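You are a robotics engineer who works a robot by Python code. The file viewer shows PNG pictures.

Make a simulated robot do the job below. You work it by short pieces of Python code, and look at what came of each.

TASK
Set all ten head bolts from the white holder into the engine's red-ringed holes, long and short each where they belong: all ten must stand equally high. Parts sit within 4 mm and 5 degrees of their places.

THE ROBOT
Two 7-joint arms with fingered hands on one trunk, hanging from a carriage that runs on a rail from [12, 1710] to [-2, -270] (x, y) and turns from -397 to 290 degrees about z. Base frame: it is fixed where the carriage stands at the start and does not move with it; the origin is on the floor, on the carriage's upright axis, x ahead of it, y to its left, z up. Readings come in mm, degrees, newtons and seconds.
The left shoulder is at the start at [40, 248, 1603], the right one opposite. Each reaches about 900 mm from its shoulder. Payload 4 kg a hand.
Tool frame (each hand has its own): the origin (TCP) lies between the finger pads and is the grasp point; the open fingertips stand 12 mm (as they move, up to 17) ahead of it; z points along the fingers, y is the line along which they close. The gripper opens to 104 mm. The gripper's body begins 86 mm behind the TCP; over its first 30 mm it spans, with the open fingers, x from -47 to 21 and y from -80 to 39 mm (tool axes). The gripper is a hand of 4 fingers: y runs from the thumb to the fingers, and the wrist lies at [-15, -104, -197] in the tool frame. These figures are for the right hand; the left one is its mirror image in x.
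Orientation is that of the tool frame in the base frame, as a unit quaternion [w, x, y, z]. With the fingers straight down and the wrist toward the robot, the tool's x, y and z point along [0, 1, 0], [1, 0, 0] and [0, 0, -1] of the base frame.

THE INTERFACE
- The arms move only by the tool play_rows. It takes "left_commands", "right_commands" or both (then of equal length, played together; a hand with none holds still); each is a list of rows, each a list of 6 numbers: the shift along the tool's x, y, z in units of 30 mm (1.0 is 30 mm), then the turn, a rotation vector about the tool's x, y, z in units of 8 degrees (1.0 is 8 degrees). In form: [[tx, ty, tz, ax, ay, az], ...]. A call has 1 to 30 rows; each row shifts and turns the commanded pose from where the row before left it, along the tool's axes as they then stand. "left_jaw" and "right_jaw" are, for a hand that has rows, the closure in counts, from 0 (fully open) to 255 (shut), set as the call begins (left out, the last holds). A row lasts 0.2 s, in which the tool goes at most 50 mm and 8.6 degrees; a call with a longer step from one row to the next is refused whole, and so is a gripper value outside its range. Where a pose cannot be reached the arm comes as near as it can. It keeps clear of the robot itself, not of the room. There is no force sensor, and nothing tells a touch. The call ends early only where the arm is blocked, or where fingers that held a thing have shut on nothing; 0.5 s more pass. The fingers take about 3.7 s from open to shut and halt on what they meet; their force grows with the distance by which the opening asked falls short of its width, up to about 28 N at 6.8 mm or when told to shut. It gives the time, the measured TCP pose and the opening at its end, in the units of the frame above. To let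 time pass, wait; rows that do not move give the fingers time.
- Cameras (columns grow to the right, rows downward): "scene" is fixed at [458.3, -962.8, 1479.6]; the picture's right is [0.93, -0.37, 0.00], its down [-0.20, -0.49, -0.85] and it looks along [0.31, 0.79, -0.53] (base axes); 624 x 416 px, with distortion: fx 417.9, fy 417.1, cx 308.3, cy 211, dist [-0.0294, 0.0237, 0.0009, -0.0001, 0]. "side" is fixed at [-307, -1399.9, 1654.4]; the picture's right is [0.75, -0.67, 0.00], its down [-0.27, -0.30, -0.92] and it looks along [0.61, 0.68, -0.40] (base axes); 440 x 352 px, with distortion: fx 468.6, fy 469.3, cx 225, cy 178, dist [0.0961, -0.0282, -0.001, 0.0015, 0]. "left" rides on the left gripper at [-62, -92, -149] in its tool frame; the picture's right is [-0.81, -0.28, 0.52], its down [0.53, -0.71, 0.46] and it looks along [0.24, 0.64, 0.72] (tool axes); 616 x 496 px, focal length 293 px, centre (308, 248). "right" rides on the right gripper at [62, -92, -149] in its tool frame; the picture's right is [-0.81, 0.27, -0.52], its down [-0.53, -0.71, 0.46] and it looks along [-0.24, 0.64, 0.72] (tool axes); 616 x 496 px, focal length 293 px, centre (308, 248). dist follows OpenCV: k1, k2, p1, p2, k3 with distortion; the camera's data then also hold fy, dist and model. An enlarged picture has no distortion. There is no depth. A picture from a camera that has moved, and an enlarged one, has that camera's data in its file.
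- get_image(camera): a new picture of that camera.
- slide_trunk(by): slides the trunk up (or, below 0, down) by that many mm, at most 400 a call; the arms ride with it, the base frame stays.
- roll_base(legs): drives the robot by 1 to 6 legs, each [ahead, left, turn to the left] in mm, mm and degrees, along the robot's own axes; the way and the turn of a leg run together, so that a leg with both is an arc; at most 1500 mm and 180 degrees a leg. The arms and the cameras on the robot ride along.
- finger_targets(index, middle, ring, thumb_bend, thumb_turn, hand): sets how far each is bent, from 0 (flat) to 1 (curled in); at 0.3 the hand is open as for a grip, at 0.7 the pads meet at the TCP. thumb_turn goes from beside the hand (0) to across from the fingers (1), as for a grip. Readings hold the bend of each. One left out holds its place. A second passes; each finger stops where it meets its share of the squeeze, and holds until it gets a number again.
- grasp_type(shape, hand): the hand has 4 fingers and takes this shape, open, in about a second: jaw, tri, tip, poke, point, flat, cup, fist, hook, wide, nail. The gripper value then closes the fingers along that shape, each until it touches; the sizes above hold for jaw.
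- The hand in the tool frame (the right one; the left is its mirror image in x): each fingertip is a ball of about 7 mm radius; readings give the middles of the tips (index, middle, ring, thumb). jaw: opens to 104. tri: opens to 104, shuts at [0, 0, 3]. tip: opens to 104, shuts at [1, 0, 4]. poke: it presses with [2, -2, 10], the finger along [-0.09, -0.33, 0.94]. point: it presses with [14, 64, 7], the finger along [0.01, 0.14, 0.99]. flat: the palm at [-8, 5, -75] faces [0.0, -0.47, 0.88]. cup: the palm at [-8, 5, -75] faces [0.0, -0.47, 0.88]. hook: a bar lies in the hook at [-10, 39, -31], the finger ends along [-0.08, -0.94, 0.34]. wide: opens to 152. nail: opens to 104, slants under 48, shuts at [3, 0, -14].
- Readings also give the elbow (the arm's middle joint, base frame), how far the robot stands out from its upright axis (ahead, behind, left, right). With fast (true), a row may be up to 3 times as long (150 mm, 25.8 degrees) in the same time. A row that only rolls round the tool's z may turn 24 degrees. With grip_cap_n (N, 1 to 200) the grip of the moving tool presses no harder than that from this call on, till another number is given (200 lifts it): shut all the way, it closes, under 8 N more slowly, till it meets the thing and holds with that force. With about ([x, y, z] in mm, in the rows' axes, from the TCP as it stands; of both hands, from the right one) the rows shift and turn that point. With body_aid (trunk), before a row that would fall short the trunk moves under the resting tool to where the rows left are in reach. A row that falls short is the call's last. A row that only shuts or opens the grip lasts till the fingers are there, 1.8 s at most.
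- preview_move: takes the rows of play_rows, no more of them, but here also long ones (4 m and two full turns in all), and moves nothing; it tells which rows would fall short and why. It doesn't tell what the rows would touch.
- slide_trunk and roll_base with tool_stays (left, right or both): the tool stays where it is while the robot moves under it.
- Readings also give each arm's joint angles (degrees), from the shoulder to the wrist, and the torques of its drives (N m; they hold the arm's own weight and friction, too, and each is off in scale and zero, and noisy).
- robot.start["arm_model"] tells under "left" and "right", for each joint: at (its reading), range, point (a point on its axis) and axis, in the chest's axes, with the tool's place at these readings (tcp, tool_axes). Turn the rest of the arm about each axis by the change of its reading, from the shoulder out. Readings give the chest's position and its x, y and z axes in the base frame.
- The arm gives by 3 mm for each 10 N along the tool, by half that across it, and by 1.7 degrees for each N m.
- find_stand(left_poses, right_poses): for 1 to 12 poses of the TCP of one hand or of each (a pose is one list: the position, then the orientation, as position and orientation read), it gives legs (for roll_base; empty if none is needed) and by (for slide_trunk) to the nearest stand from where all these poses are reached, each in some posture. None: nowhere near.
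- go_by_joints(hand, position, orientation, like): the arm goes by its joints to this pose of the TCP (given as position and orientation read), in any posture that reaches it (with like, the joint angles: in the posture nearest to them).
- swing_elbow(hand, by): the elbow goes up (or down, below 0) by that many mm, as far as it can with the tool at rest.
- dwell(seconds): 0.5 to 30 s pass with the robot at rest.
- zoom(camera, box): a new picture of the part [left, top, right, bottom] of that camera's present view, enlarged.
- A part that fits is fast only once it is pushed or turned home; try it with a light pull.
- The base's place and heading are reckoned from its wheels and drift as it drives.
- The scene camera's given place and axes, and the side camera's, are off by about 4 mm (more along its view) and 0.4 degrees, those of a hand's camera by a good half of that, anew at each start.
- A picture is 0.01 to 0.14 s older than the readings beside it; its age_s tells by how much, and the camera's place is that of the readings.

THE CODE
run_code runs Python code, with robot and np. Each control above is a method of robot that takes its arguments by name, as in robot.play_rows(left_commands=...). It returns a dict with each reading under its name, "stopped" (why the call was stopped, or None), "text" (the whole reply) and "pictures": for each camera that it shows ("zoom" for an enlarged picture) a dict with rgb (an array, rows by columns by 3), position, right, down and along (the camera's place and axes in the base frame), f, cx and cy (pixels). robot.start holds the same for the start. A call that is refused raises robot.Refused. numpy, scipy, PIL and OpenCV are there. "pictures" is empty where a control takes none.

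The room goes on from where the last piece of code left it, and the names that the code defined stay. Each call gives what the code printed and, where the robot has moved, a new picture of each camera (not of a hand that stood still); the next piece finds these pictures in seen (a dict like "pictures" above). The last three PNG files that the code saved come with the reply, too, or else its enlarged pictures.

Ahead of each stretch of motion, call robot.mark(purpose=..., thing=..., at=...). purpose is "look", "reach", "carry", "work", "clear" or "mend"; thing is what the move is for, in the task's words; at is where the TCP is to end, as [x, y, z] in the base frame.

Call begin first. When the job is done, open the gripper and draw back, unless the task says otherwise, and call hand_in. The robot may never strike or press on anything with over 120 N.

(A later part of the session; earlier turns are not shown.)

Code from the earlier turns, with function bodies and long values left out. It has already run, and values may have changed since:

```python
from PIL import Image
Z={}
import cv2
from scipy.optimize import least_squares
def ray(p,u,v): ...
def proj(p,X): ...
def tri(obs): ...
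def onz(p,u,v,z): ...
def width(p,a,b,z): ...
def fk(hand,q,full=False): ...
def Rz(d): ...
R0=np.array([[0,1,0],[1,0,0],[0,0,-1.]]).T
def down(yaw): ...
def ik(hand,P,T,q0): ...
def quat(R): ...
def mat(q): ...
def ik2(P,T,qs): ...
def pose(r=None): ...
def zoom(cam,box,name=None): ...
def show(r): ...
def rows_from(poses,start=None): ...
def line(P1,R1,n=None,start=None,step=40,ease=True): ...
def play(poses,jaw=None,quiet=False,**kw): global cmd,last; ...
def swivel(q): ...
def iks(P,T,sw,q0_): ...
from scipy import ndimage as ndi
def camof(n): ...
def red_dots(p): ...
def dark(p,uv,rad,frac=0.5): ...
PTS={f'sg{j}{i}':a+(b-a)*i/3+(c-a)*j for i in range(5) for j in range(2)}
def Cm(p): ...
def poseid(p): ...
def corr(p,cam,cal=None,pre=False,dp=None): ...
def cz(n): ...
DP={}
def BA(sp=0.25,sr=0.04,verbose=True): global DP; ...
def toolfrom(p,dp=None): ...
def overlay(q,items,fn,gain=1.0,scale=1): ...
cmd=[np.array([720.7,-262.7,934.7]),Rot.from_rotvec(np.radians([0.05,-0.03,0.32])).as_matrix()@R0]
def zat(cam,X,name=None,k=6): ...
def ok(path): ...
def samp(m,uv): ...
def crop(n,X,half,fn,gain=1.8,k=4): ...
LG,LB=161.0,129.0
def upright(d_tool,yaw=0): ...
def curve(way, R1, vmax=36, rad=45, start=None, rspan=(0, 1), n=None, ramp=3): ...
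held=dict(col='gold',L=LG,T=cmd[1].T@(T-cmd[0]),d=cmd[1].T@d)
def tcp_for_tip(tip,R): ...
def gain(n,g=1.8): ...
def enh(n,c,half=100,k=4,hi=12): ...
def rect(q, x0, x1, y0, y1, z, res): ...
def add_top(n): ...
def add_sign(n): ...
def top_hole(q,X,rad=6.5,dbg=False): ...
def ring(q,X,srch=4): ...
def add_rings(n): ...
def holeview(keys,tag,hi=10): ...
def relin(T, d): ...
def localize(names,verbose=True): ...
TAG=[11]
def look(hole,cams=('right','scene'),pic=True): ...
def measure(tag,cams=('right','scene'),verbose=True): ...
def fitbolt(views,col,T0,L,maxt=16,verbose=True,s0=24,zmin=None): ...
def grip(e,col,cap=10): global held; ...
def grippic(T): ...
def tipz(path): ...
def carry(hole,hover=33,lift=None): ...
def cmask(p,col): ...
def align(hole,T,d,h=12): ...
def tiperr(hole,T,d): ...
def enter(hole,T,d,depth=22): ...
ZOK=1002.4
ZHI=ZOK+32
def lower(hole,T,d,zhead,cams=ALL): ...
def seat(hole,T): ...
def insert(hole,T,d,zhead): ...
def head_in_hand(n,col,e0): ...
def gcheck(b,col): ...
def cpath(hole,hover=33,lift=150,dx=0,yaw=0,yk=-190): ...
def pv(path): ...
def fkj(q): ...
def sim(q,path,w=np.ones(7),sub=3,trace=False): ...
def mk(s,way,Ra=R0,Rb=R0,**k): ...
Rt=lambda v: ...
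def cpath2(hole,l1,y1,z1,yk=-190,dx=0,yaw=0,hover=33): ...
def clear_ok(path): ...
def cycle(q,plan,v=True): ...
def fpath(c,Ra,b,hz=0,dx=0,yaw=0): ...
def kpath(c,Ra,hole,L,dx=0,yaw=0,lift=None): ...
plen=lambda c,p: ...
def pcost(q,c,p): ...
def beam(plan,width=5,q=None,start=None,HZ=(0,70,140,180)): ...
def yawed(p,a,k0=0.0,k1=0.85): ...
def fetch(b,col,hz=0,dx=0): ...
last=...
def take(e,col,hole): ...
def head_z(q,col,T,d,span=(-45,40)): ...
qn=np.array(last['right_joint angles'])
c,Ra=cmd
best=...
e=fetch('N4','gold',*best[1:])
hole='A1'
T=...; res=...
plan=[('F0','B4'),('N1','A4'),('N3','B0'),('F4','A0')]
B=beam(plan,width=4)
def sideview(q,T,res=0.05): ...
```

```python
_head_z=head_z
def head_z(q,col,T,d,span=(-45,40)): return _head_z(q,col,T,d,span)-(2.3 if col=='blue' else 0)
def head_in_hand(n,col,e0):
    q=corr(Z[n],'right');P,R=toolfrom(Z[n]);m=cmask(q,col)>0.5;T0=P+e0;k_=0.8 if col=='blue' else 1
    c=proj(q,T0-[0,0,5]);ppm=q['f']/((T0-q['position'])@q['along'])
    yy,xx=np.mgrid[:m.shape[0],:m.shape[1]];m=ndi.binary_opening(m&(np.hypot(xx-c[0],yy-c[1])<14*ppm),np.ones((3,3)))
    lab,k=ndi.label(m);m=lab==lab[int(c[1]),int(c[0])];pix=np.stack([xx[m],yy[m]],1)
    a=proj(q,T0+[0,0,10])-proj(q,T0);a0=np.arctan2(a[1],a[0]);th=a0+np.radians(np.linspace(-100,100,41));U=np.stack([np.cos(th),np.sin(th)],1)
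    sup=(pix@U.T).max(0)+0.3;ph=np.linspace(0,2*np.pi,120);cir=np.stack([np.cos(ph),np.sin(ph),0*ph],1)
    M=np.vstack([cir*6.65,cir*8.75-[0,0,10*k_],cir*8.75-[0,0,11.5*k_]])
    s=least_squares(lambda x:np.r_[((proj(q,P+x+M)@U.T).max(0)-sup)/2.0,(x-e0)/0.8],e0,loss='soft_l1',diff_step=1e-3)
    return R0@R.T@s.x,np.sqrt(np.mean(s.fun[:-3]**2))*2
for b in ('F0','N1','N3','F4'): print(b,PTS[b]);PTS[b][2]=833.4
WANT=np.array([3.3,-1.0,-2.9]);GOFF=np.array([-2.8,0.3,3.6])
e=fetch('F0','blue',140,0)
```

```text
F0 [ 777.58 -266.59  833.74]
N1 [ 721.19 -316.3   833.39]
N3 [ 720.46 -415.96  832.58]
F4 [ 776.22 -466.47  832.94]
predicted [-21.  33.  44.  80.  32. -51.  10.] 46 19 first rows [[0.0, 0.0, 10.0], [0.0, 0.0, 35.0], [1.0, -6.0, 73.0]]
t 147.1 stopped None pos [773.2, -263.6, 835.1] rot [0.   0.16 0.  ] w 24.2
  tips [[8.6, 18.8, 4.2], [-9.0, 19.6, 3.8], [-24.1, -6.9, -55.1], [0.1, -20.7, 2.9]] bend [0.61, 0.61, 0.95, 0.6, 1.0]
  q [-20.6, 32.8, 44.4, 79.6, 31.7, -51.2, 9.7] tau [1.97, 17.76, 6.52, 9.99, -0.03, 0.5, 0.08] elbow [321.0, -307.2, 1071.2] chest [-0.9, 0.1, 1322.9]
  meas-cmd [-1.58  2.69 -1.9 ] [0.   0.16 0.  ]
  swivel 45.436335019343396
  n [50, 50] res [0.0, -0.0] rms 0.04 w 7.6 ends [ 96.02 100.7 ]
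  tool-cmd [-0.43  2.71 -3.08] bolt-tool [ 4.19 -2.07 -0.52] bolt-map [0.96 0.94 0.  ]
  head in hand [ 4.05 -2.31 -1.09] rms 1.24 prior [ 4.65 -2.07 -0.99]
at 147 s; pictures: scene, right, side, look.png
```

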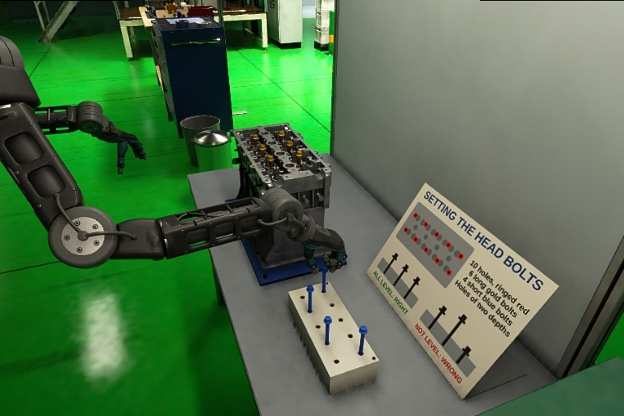

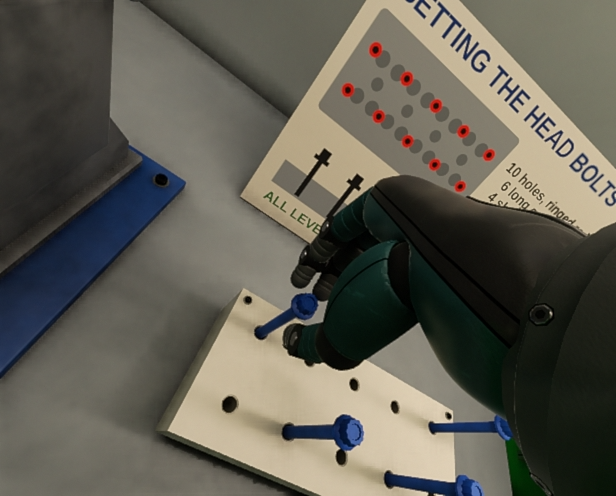

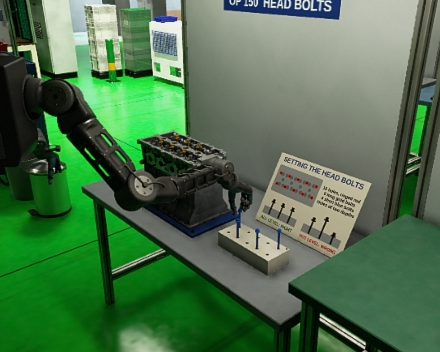

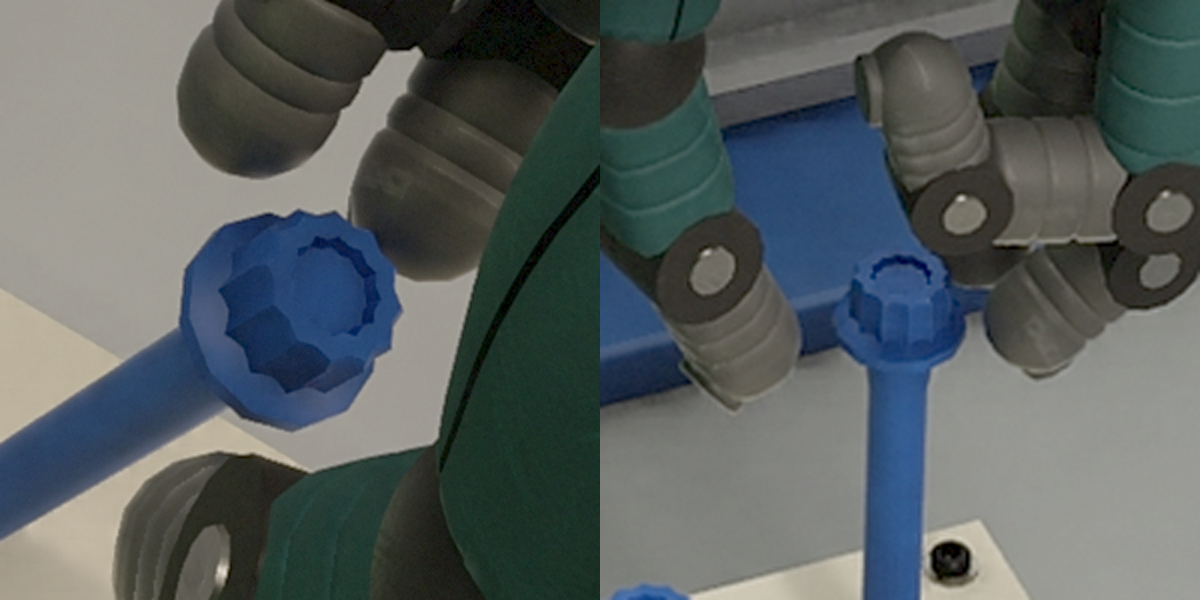

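```python
tg0=last['time_s']
grip(e,'blue')
TAG[0]+=1;T,d,en,P,R=measure(TAG[0]);grippic(PTS['F0'])
```

```text
t 148.2 stopped None pos [773.4, -265.8, 837.2] rot [-0.08  0.08  0.  ] w 7.8
  tips [[8.5, 8.0, 3.9], [-7.7, 8.9, 3.3], [-25.1, -7.6, -57.3], [-0.4, -14.4, 2.4]] bend [0.69, 0.69, 0.95, 0.65, 1.0]
  q [-20.7, 33.0, 44.6, 79.7, 31.9, -51.3, 9.6] tau [1.39, 16.02, 6.28, 9.38, -0.05, 0.38, 0.12] elbow [321.6, -306.6, 1072.2] chest [-0.8, 0.1, 1322.9]
  meas-cmd [-1.98  1.54 -1.25] [-0.08  0.08  0.  ]
  n [39, 50] res [-0.0, 0.0] rms 0.03 w 7.5 ends [ 95.35 100.53]
  tool-cmd [-0.55  1.42 -1.65] inhand T [-1.89 -0.57  3.2 ] d [0.41 2.06] | head z [833.68 833.37 833.67 833.68] cmd z - head 4.85 tip [ 778.71 -266.81  704.68] lean [1.98 0.44]
at 148 s; pictures: scene, right, side, grip.png
```

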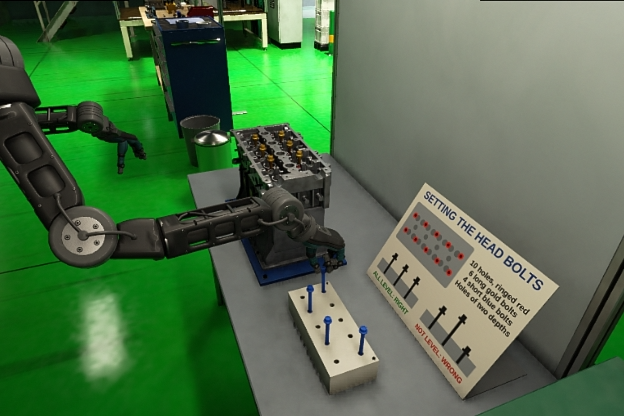

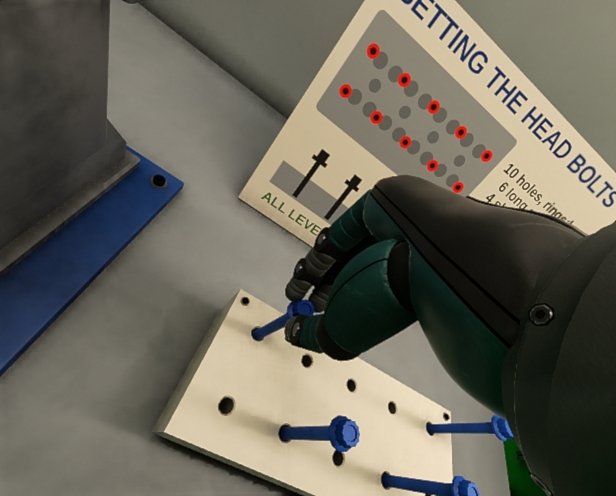

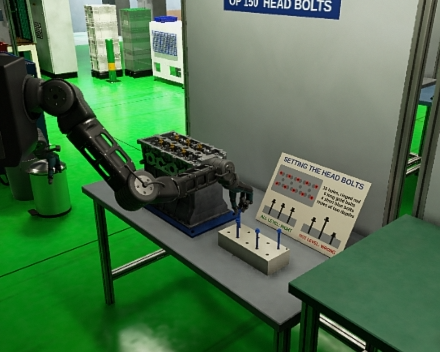

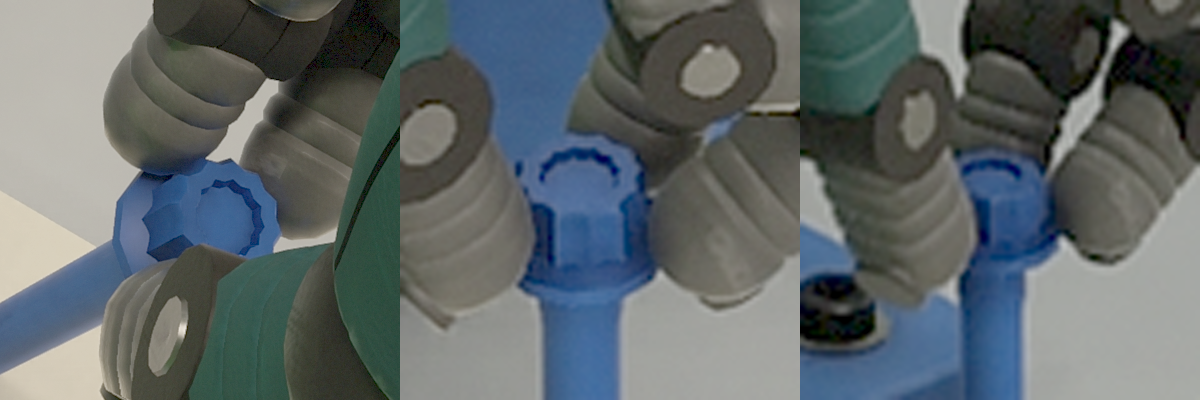

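```python
last=robot.dwell(seconds=0.8);show(last)
hole='B4'
robot.mark(purpose='carry',thing='short blue head bolt to a red-ringed hole',at=(PTS[hole]+[-3,1,49]).round(1).tolist())
TAG[0]+=1;T,d,en,P,R=measure(TAG[0])
play(line(cmd[0]+[0,0,24],R0,n=3))
TAG[0]+=1;T,d,en,P,R=measure(TAG[0]);grippic(cmd[0]+[2,0,-4])
```

```text
t 149.0 stopped None pos [773.5, -265.9, 837.4] rot [-0.08  0.08  0.  ] w 7.3
  tips [[8.5, 8.0, 3.9], [-8.7, 8.3, 3.2], [-24.9, -6.2, -61.1], [-0.2, -13.5, 3.7]] bend [0.69, 0.7, 0.99, 0.65, 1.0]
  q [-20.7, 32.9, 44.6, 79.7, 31.9, -51.3, 9.6] tau [1.11, 15.32, 6.14, 9.22, 0.0, 0.28, 0.1] elbow [321.6, -306.6, 1072.2] chest [-0.6, 0.1, 1322.9]
  n [40, 50] res [-0.0, 0.0] rms 0.03 w 7.5 ends [ 95.56 100.54]
  tool-cmd [-0.41  1.32 -1.36] inhand T [-1.99  0.31  3.46] d [0.58 1.49] | head z [833.61 833.24 833.79 833.86] cmd z - head 4.83 tip [ 778.55 -266.65  704.68] lean [1.46 0.6 ]
t 150.0 stopped None pos [774.0, -265.6, 861.5] rot [ 0.   -0.16  0.  ] w 6.3
  tips [[9.0, 6.5, 3.8], [-9.4, 9.2, 4.1], [-25.0, -4.4, -63.7], [0.8, -11.0, 1.4]] bend [0.69, 0.69, 1.0, 0.66, 1.0]
  q [-22.0, 33.5, 46.4, 83.4, 32.4, -54.7, 10.5] tau [1.37, 16.55, 6.87, 10.07, -0.04, 0.37, 0.17] elbow [317.9, -316.0, 1078.3] chest [-0.7, 0.1, 1322.9]
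  meas-cmd [-1.38  1.74 -0.95] [ 0.   -0.16  0.  ]
  n [43, 41] res [0.0, 0.0] rms 0.03 w 7.7 ends [108.39 106.65]
  tool-cmd [-0.87  1.48 -0.66] inhand T [-2.36  2.09  1.5 ] d [1.14 0.36] | head z [] cmd z - head 2.16 tip [ 777.41 -265.68  731.32] lean [0.36 1.13]
at 150 s; pictures: scene, right, side, grip.png
```

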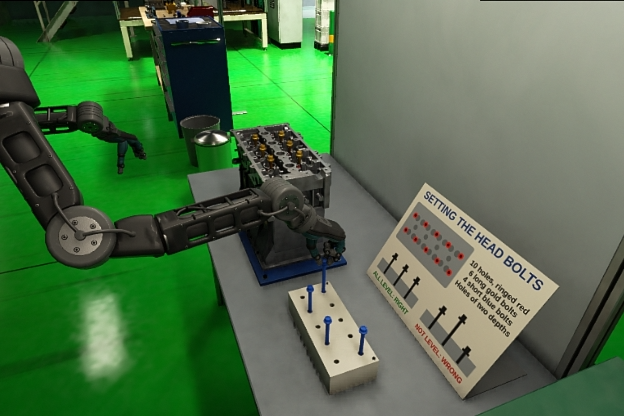

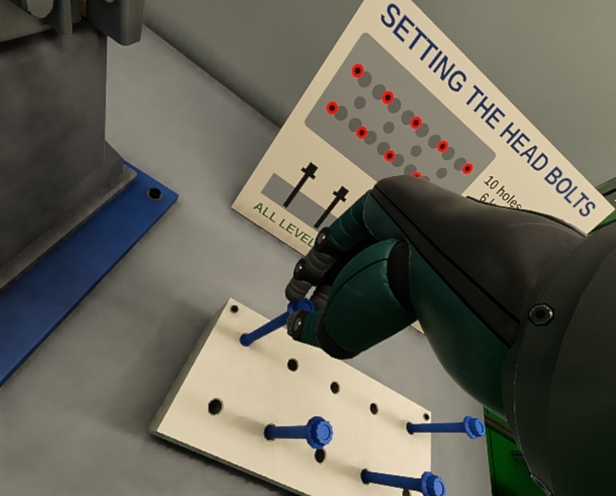

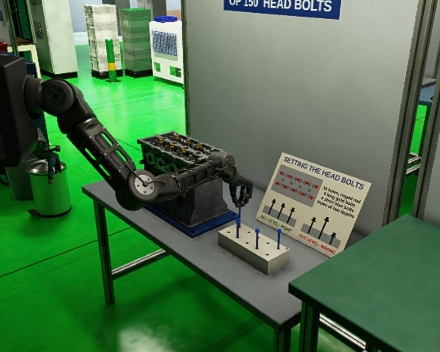

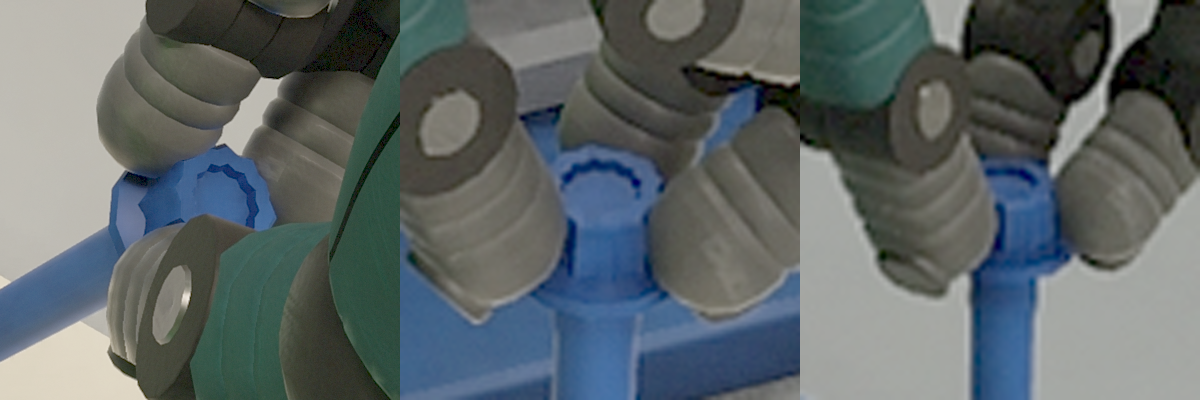

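```python
TZ=3.0
def go(hole,lifts=(120,150,170)):
    held['d']=np.array([0,-0.03,1.]);held['d']/=np.linalg.norm(held['d']);held['T']=np.array([-1,3,3.])
    opts=[]
    for kx in (0,30,60):
        for lift in lifts:
            p=kpath(cmd[0],cmd[1],hole,held['L']+1.5,kx,lift=lift)
            q2,m2,c2=pcost(np.array(last['right_joint angles']),cmd[0],p+line(p[-1][0]-[0,0,115],p[-1][1],n=3,start=p[-1],ease=False));opts.append((c2,kx,lift,m2,q2,p))
    for c2,kx,lift,m2,q2,p in sorted(opts,key=lambda x:x[0]):
        if m2>4 and clear_ok(p) and ok(p+[(p[-1][0]-[0,0,120],p[-1][1])]):
            print('carry',kx,lift,'margin',round(m2),q2.round(0));play(p);print('  swivel',swivel(last['right_joint angles']));return True
if go(hole,(100,130)):
    T,d,en=look(hole);grippic(T)
```

```text
clearance to holder bolts 59, tip over engine 1025
carry 30 100 margin 22 [ 57.  31. -38.  52.  15. -74.  59.]
t 155.4 stopped None pos [821.9, 265.7, 1122.1] rot [-0.16 -1.46 -0.16] w 5.5
  tips [[9.0, 6.5, 3.8], [-9.4, 9.2, 4.1], [-25.4, -4.4, -66.6], [0.8, -11.0, 1.4]] bend [0.69, 0.68, 1.0, 0.67, 1.0]
  q [64.7, 31.7, -34.2, 56.6, 15.5, -85.9, 52.8] tau [17.19, 4.36, 6.19, 9.41, -0.43, 0.34, 0.19] elbow [505.3, -22.4, 1226.8] chest [-0.9, 0.1, 1323.3]
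  meas-cmd [-0.38  1.   -1.71] [-0.16  0.24 -0.16]
  swivel 43.94676957634427
  loc ['t42', 't43', 't42'] [ 0.47  0.23 -0.02  0.02 -0.03  0.02] rms 0.04
  n [47, 39] res [-0.0, -0.0] rms 0.10 w 8.0 ends [133.25 129.98]
  tool-cmd [ 1.31  0.8  -2.63] inhand T [-1.99  2.08  2.32] d [ 1.3  -2.83] | head z [1118.94 1118.65 1119.15] cmd z - head 4.9 tip [822.75 266.63 989.99] lean [-1.32  1.38]
  axis at ring - hole [-3.28  3.68] tip above ring 31.086893554131393
at 155 s; pictures: scene, right, side, look.png, grip.png
```

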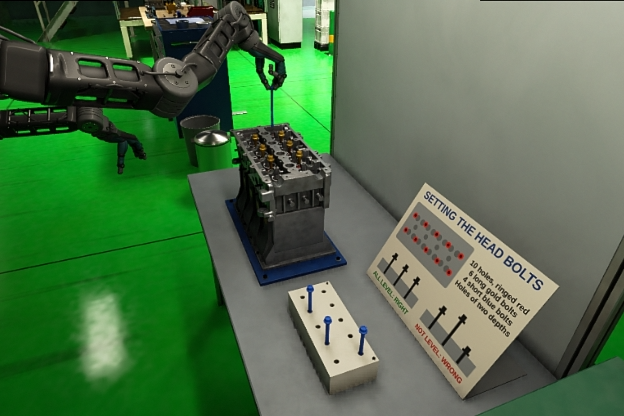

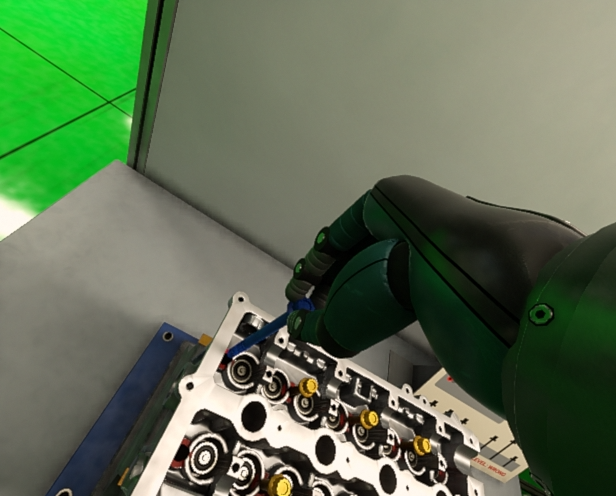

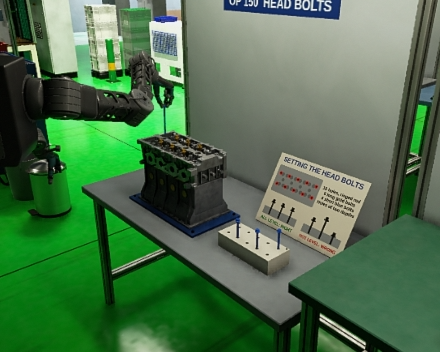

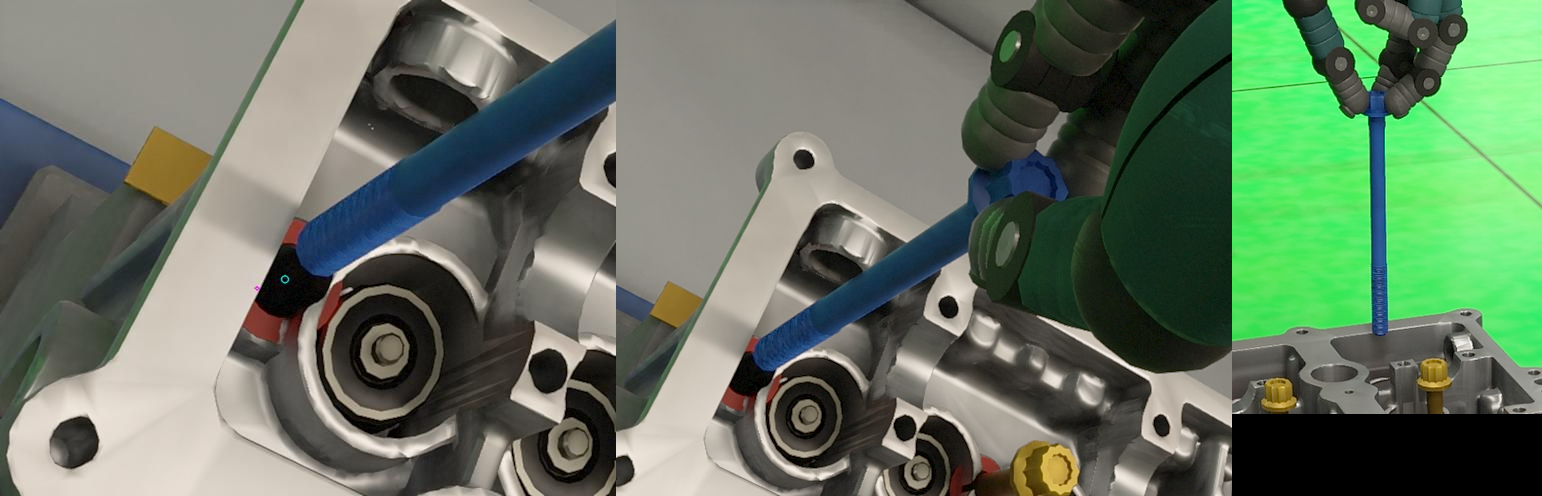

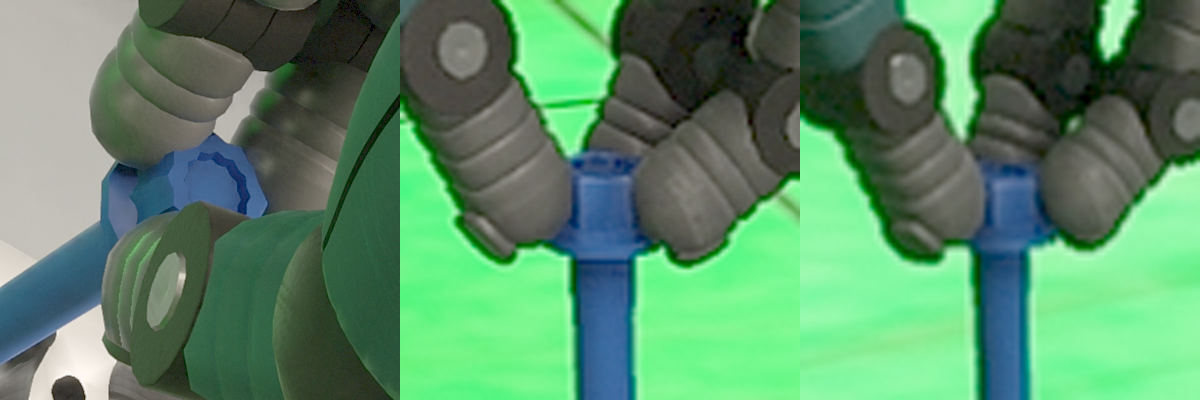

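```python
TZ=2.5
res=insert(hole,T,d,ZOK+4)
if res: T,d,en=res
```

```text
ERR 3.9 at h 31 lean 1.9
t 156.6 stopped None pos [820.5, 266.8, 1103.9] rot [-1.13 -2.92 -0.16] w 6.3
  tips [[8.6, 7.9, 3.9], [-9.4, 9.2, 4.1], [-25.4, -4.4, -66.6], [1.1, -11.2, 2.2]] bend [0.69, 0.69, 1.0, 0.67, 1.0]
  q [62.7, 31.4, -35.1, 57.2, 13.8, -84.5, 54.3] tau [17.22, 3.3, 5.94, 8.9, -0.56, 0.37, 0.18] elbow [505.7, -24.6, 1215.7] chest [-0.9, 0.1, 1323.3]
  meas-cmd [-1.26  1.8   1.22] [ 0.25  0.1  -0.16]
  loc ['t42', 't42'] [ 0.86 -0.54  0.28 -0.06 -0.07  0.01] rms 0.03
  n [39, 22] res [0.02, -0.0] rms 0.11 w 8.2 ends [134.08 131.41]
  tool-cmd [-0.11  2.2  -0.78] inhand T [-1.83  2.47  3.39] d [-0.84 -3.09] | head z [1098.56 1098.5  1099.  ] cmd z - head 4.0 tip [823.72 260.88 969.76] lean [-0.25 -1.96]
  axis at ring - hole [-1.64 -3.19] tip above ring 10.861222868182836
ERR 3.2 at h 11 lean 2.0
t 157.8 stopped None pos [819.6, 264.0, 1099.2] rot [ 0.57 -3.   -0.16] w 6.3
  tips [[8.6, 7.9, 3.9], [-9.4, 9.2, 4.1], [-25.4, -4.4, -66.6], [1.1, -11.2, 2.2]] bend [0.69, 0.69, 1.0, 0.67, 1.0]
  q [61.0, 32.5, -34.1, 59.1, 14.4, -83.4, 55.2] tau [17.21, 4.55, 6.3, 9.27, -0.43, 0.43, 0.2] elbow [503.9, -31.0, 1209.2] chest [-0.9, -0.0, 1323.3]
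  meas-cmd [-3.18  0.74  0.32] [-0.01  0.27 -0.16]
  loc ['t42', 't42'] [ 1.79  0.33  0.11  0.02 -0.08  0.04] rms 0.04
  n [45, 23] res [0.01, 0.01] rms 0.14 w 8.3 ends [131.92 128.77]
  tool-cmd [ 0.58  0.89 -0.88] inhand T [-1.71  2.32  2.21] d [-0.62 -3.28] | head z [1095.98 1095.84] cmd z - head 2.97 tip [825.77 262.63 966.91] lean [-0.01  0.07]
  axis at ring - hole [ 0.45 -1.06] tip above ring 8.008385734200488
ERR 1.2 at h 8 lean 0.1
t 159.2 stopped None pos [822.5, 265.2, 1074.7] rot [ 0.57 -3.   -0.16] w 6.3
  tips [[8.6, 7.9, 3.9], [-9.4, 9.2, 4.1], [-25.4, -4.4, -66.6], [1.1, -11.2, 2.2]] bend [0.69, 0.69, 1.0, 0.67, 1.0]
  q [59.9, 32.7, -36.0, 58.0, 15.1, -80.9, 56.9] tau [17.56, 4.09, 6.64, 8.75, -0.54, 0.39, 0.16] elbow [501.9, -34.8, 1202.3] chest [-0.9, 0.2, 1322.4]
  meas-cmd [ 0.2   0.71 -0.17] [ 0.06  0.28 -0.16]
  loc ['t42', 't42'] [ 0.73 -0.2   0.21 -0.03 -0.06  0.01] rms 0.03
  n [40, 16] res [0.0, 0.04] rms 0.14 w 8.2 ends [112.02 105.41]
  tool-cmd [ 0.91  1.14 -0.94] inhand T [-2.15  2.94  3.42] d [-0.46 -3.44] | head z [1070.67 1070.64] cmd z - head 4.21 tip [825.67 263.93 941.66] lean [-0.29  0.18]
  axis at ring - hole [0.44 0.18] tip above ring -17.241031764313448
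t 161.0 stopped None pos [820.8, 264.1, 1010.8] rot [ 0.57 -3.   -0.24] w 6.3
  tips [[8.8, 7.1, 4.2], [-9.4, 9.2, 4.1], [-25.4, -4.4, -66.6], [0.2, -11.3, 2.4]] bend [0.69, 0.69, 1.0, 0.67, 1.0]
  q [55.7, 31.0, -36.4, 54.2, 13.1, -74.4, 59.6] tau [17.06, 4.9, 6.39, 9.28, -0.42, 0.35, 0.13] elbow [494.2, -33.5, 1180.5] chest [-0.9, 0.1, 1322.4]
  meas-cmd [-1.   -0.4   0.19] [ 0.06  0.28 -0.24]
  no landmarks
  n [0, 38] res [0.0, -0.0] rms 0.06 w 7.9 ends [ 96.73 102.29]
  tool-cmd [-0.32  0.87 -0.55] inhand T [-1.91  3.27  3.12] d [ 1.93 -3.03] | head z [1006.89 1006.77 1007.67] cmd z - head 3.5 tip [825.23 268.84 878.22] lean [0.14 2.39]
  axis at ring - hole [-0.29  1.78] tip above ring -80.68046825872864
at 161 s; pictures: scene, right, side, look.png
```

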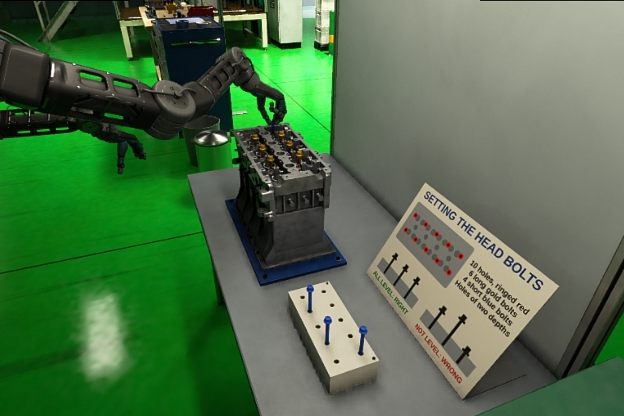

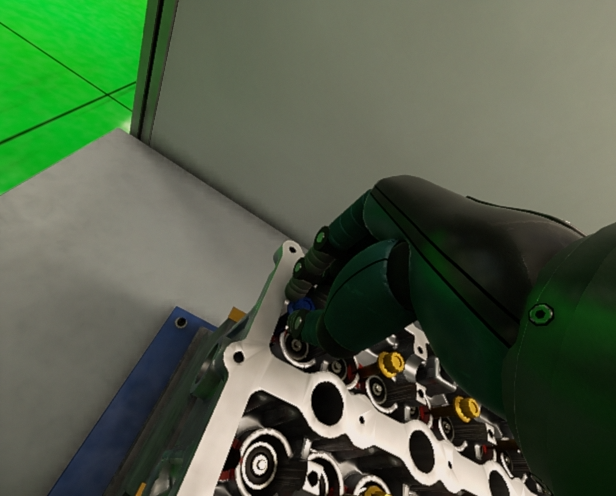

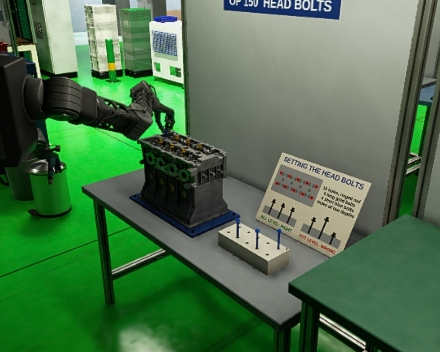

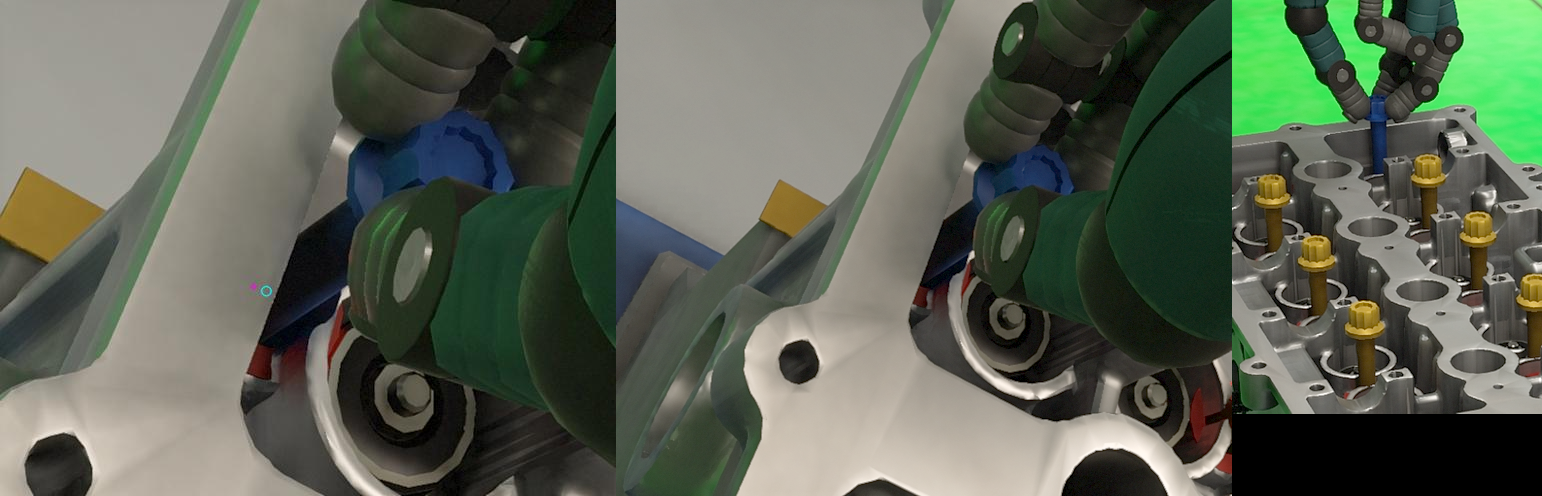

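```python
hz=seat(hole,T)
q=cz('s_eng6');cand={'t90':onz(q,46,91,987.5),'t91':onz(q,206,67,987.5),'t92':onz(q,372,50,987.5)}
for k,X in cand.items():
    got=[]
    for n in Z:
        if n[0]=='r' and n[1:3].isdigit() and 12<=int(n[1:3])<=45 and poseid(Z[n]) in DP:
            q=cz(n);uv=top_hole(q,X,8)
            if uv is not None: got.append(onz(q,*uv,987.5))
    if got: print(k,X,len(got),np.median(got,0),np.std(got,0));PTS[k]=np.median(got,0)
    else: print(k,X,'none')
plan=[('N1','A4'),('N3','B0'),('F4','A0')]
B=beam(plan,width=4)
for x in B[:3]: print(round(x[0]),x[3])
```

```text
t 162.3 stopped None pos [821.2, 265.6, 1010.5] rot [ 0.73 -3.   -0.16] w 22.7
  tips [[8.6, 17.5, 3.4], [-9.2, 18.6, 3.4], [-25.2, -7.9, -55.8], [0.4, -20.0, 2.8]] bend [0.61, 0.61, 0.96, 0.62, 1.0]
  q [55.7, 31.0, -36.3, 54.3, 13.1, -74.5, 59.6] tau [16.8, 5.3, 5.95, 8.53, -0.42, 0.29, 0.13] elbow [494.2, -33.5, 1180.5] chest [-0.8, 0.1, 1322.4]
  meas-cmd [-0.6   1.1  -0.11] [ 0.22  0.28 -0.15]
SEATED head z [1000.2  1004.11 1004.4 ]
t90 [697.09 285.04 987.5 ] none
t91 [785.64 288.13 987.5 ] 1 [784.47 287.03 987.5 ] [0. 0. 0.]
t92 [877.88 279.97 987.5 ] none
4891 [('N1', 'A4', 180, 0, 60, 38, 14, 48, 12), ('N3', 'B0', 140, 0, 0, 38, 14, 64, 24), ('F4', 'A0', 0, 0, 0, 53, 30, 84, 22)]
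4930 [('N1', 'A4', 180, 0, 60, 38, 14, 48, 12), ('N3', 'B0', 180, 50, 0, 31, 13, 49, 21), ('F4', 'A0', 0, 0, 0, 44, 35, 71, 24)]
5005 [('N1', 'A4', 180, 0, 60, 38, 14, 48, 12), ('N3', 'B0', 180, 50, 0, 31, 13, 49, 21), ('F4', 'A0', 70, 0, 0, 36, 30, 58, 19)]
at 162 s; pictures: scene, right, side, seat.png
```

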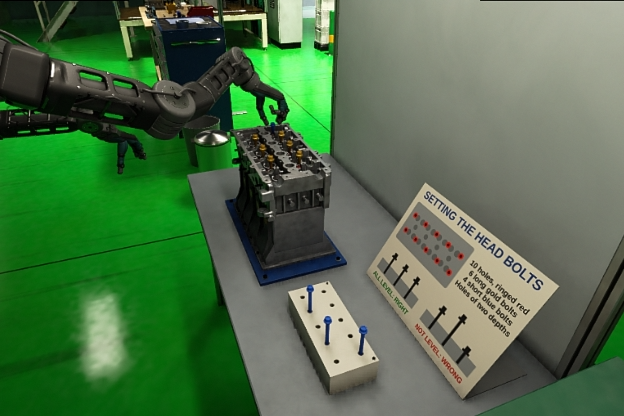

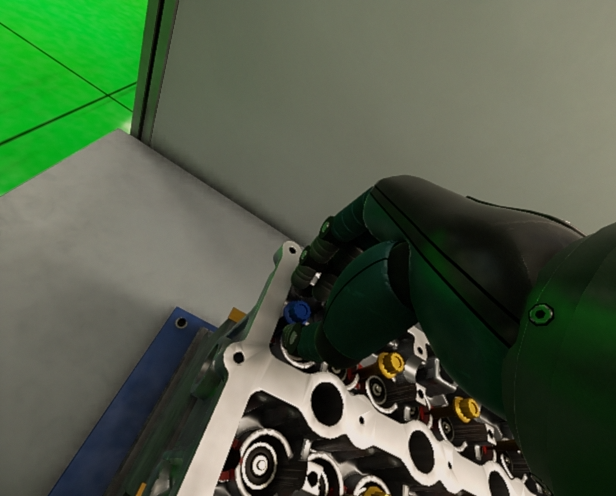

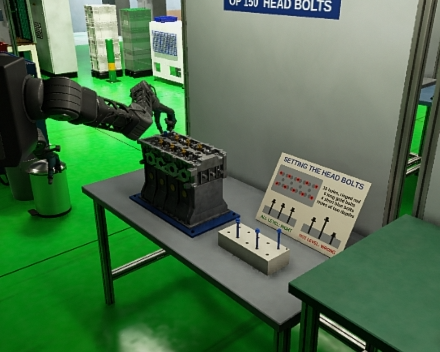

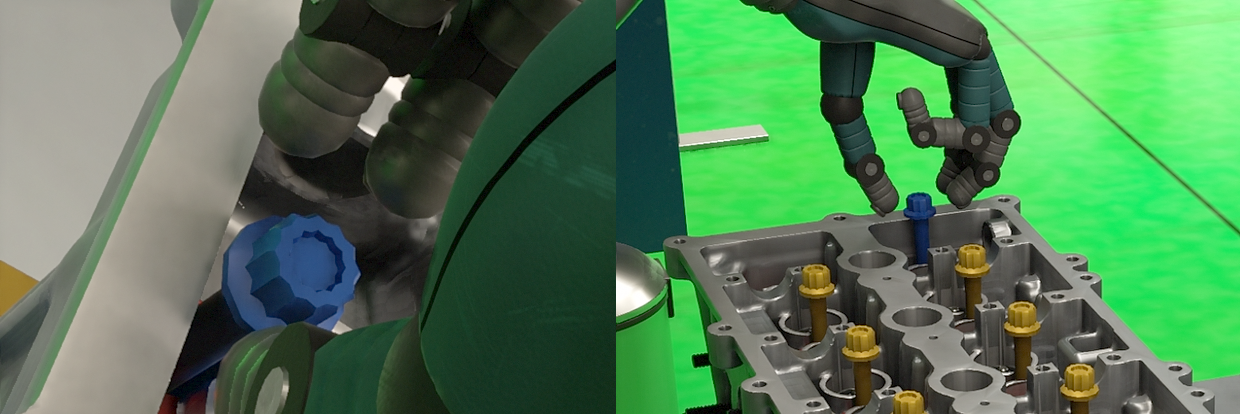

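```python
WANT=np.array([3.0,-0.8,-2.4]);GOFF=np.array([-2.3,-0.3,3.8])
def take(e,col,hole):
    t0=last['time_s'];grip(e,col)
    if last['time_s']-t0<1.5:
        globals()['last']=robot.dwell(seconds=0.6)
    tp=np.array(last['right_fingertips']);gap=(tp[0,1]+tp[1,1])/2-tp[3,1]
    TAG[0]+=1;T,d,en,P,R=measure(TAG[0]);ih=R.T@(T-P)
    if not 17.0<gap<24.5 or ih[2]>4.6: print('odd grip',gap);grippic(T);return None
    robot.mark(purpose='carry',thing='short blue head bolt to a red-ringed hole',at=(PTS[hole]+[-3,1,49]).round(1).tolist())
    if not go(hole): return None
    if last['time_s']-t0<8.2: globals()['last']=robot.dwell(seconds=max(0.5,round(8.5-last['time_s']+t0,1)))
    r=look(hole);grippic(r[0]);return r
e=fetch('N1','blue',180,0)
```

```text
predicted [-23.  22.  57.  87.  33. -55.  -3.] 38 14 first rows [[0.0, 0.0, 10.0], [0.0, 0.0, 34.0], [-1.0, -5.0, 72.0]]
t 168.1 stopped None pos [717.1, -317.0, 838.1] rot [0.16 0.   0.08] w 22.4
  tips [[8.6, 19.0, 4.1], [-9.2, 18.6, 3.4], [-24.4, -6.5, -54.4], [0.4, -20.0, 2.8]] bend [0.61, 0.61, 0.95, 0.62, 1.0]
  q [-23.0, 21.4, 57.8, 87.5, 33.3, -55.3, -4.2] tau [-0.42, 14.11, 5.99, 11.35, 0.03, 0.47, 0.18] elbow [261.5, -298.1, 1047.8] chest [-0.9, 0.1, 1323.1]
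  meas-cmd [-1.79 -0.4   0.9 ] [0.16 0.   0.08]
  swivel 37.38931553323292
  n [50, 50] res [-0.0, 0.0] rms 0.03 w 7.4 ends [ 95.87 100.34]
  tool-cmd [-2.03  0.23 -0.85] bolt-tool [ 4.33 -0.52 -2.95] bolt-map [-0.01 -0.59  0.  ]
  head in hand [ 3.69 -0.15 -4.04] rms 0.55 prior [ 4.23 -0.27 -3.65]
at 168 s; pictures: scene, right, side, look.png
```

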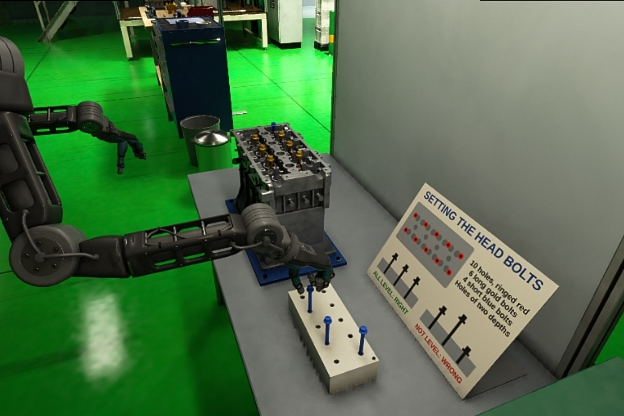

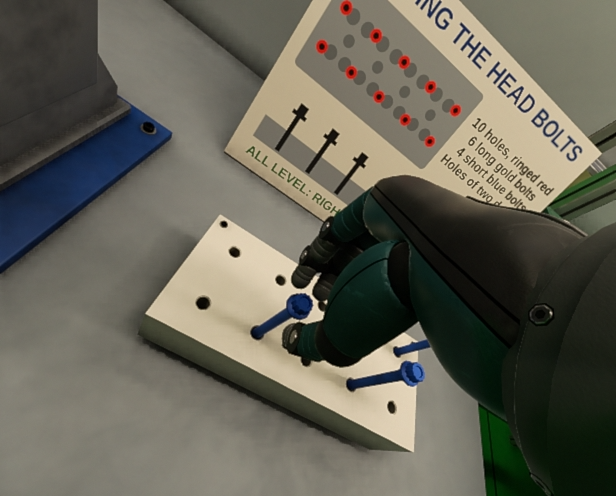

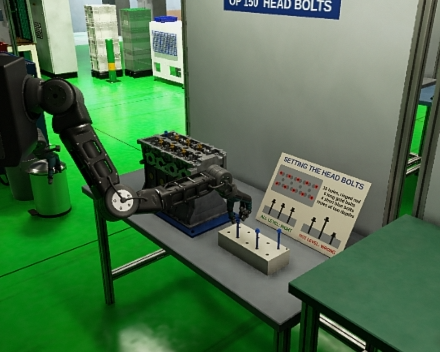

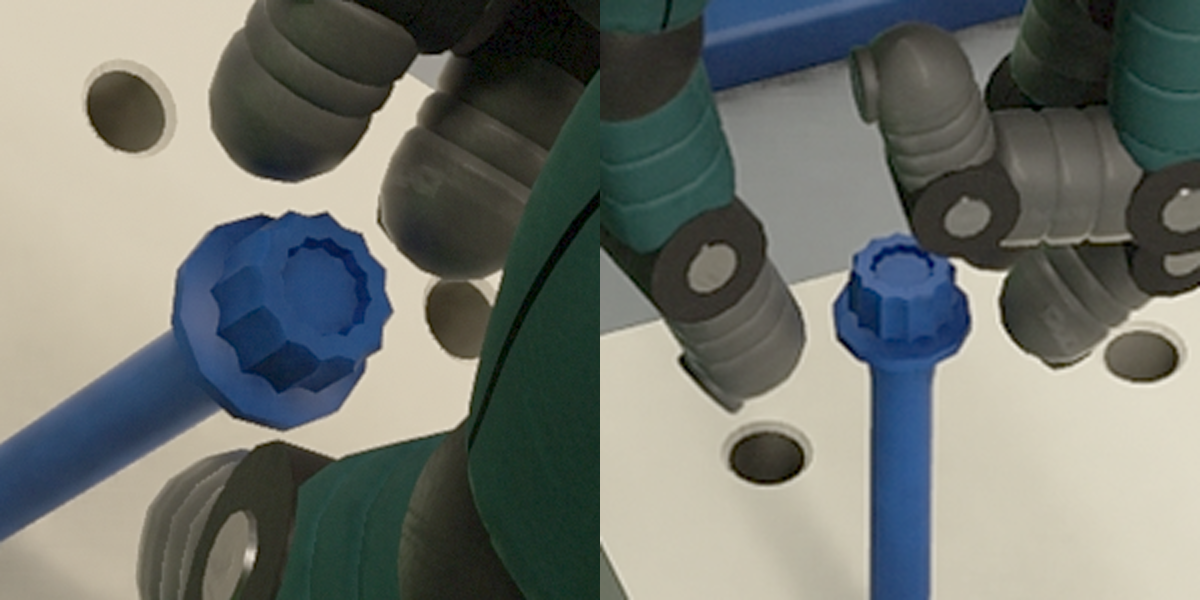

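```python
hole='A4'
res=take(e,'blue',hole)
if res: T,d,en=res
```

```text
t 169.1 stopped None pos [717.9, -315.8, 837.1] rot [ 0.16 -0.16  0.08] w 8.6
  tips [[9.4, 9.8, 4.6], [-9.1, 10.8, 2.7], [-25.0, -7.5, -54.9], [-0.9, -10.4, 3.2]] bend [0.67, 0.68, 0.96, 0.67, 1.0]
  q [-22.8, 21.4, 57.7, 87.5, 33.2, -55.3, -4.1] tau [-0.68, 13.78, 5.48, 9.95, 0.07, 0.32, 0.15] elbow [263.9, -297.1, 1047.0] chest [-0.7, 0.1, 1323.1]
  meas-cmd [-1.54  0.28  1.22] [ 0.16 -0.16  0.08]
  n [43, 50] res [0.0, 0.0] rms 0.03 w 7.4 ends [ 96.02 100.31]
  tool-cmd [0.54 0.58 2.11] inhand T [-1.54  2.48  4.41] d [ 0.36 -0.54] | head z [833.52 833.62 833.61] cmd z - head 2.3 tip [ 721.53 -315.83  704.59] lean [-0.42  0.53]
  clearance to holder bolts 86, tip over engine 1024
carry 60 120 margin 12 [ 45.  33. -33.  75.  11. -87.  65.]
t 175.1 stopped None pos [739.7, 266.3, 1123.8] rot [-0.24 -1.54 -0.16] w 4.2
  tips [[8.7, 8.3, 3.8], [-8.4, 10.5, 4.5], [-25.1, -3.5, -66.6], [0.1, -9.2, 3.9]] bend [0.69, 0.67, 1.0, 0.69, 1.0]
  q [54.6, 32.8, -30.2, 78.8, 12.8, -99.0, 58.9] tau [15.66, 4.24, 7.37, 8.74, -0.5, 0.38, 0.17] elbow [497.3, -43.6, 1183.5] chest [-0.8, 0.2, 1322.6]
  meas-cmd [-0.46  1.02 -0.01] [-0.24  0.16 -0.17]
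  swivel 42.94325293029429
  loc ['t40', 't41', 't91', 'A4', 't41'] [ 0.96  1.02  0.11  0.12 -0.09  0.01] rms 0.10
  n [39, 32] res [0.01, -0.0] rms 0.15 w 8.0 ends [132.67 130.96]
  tool-cmd [0.58 2.16 0.01] inhand T [-3.06  3.6   3.22] d [ 1.12 -1.78] | head z [1120.61 1120.42 1121.07] cmd z - head 3.11 tip [743.93 266.79 991.72] lean [-0.22  1.07]
  axis at ring - hole [0.6  3.12] tip above ring 32.82404998740492
at 177 s; pictures: scene, right, side, look.png, grip.png
```

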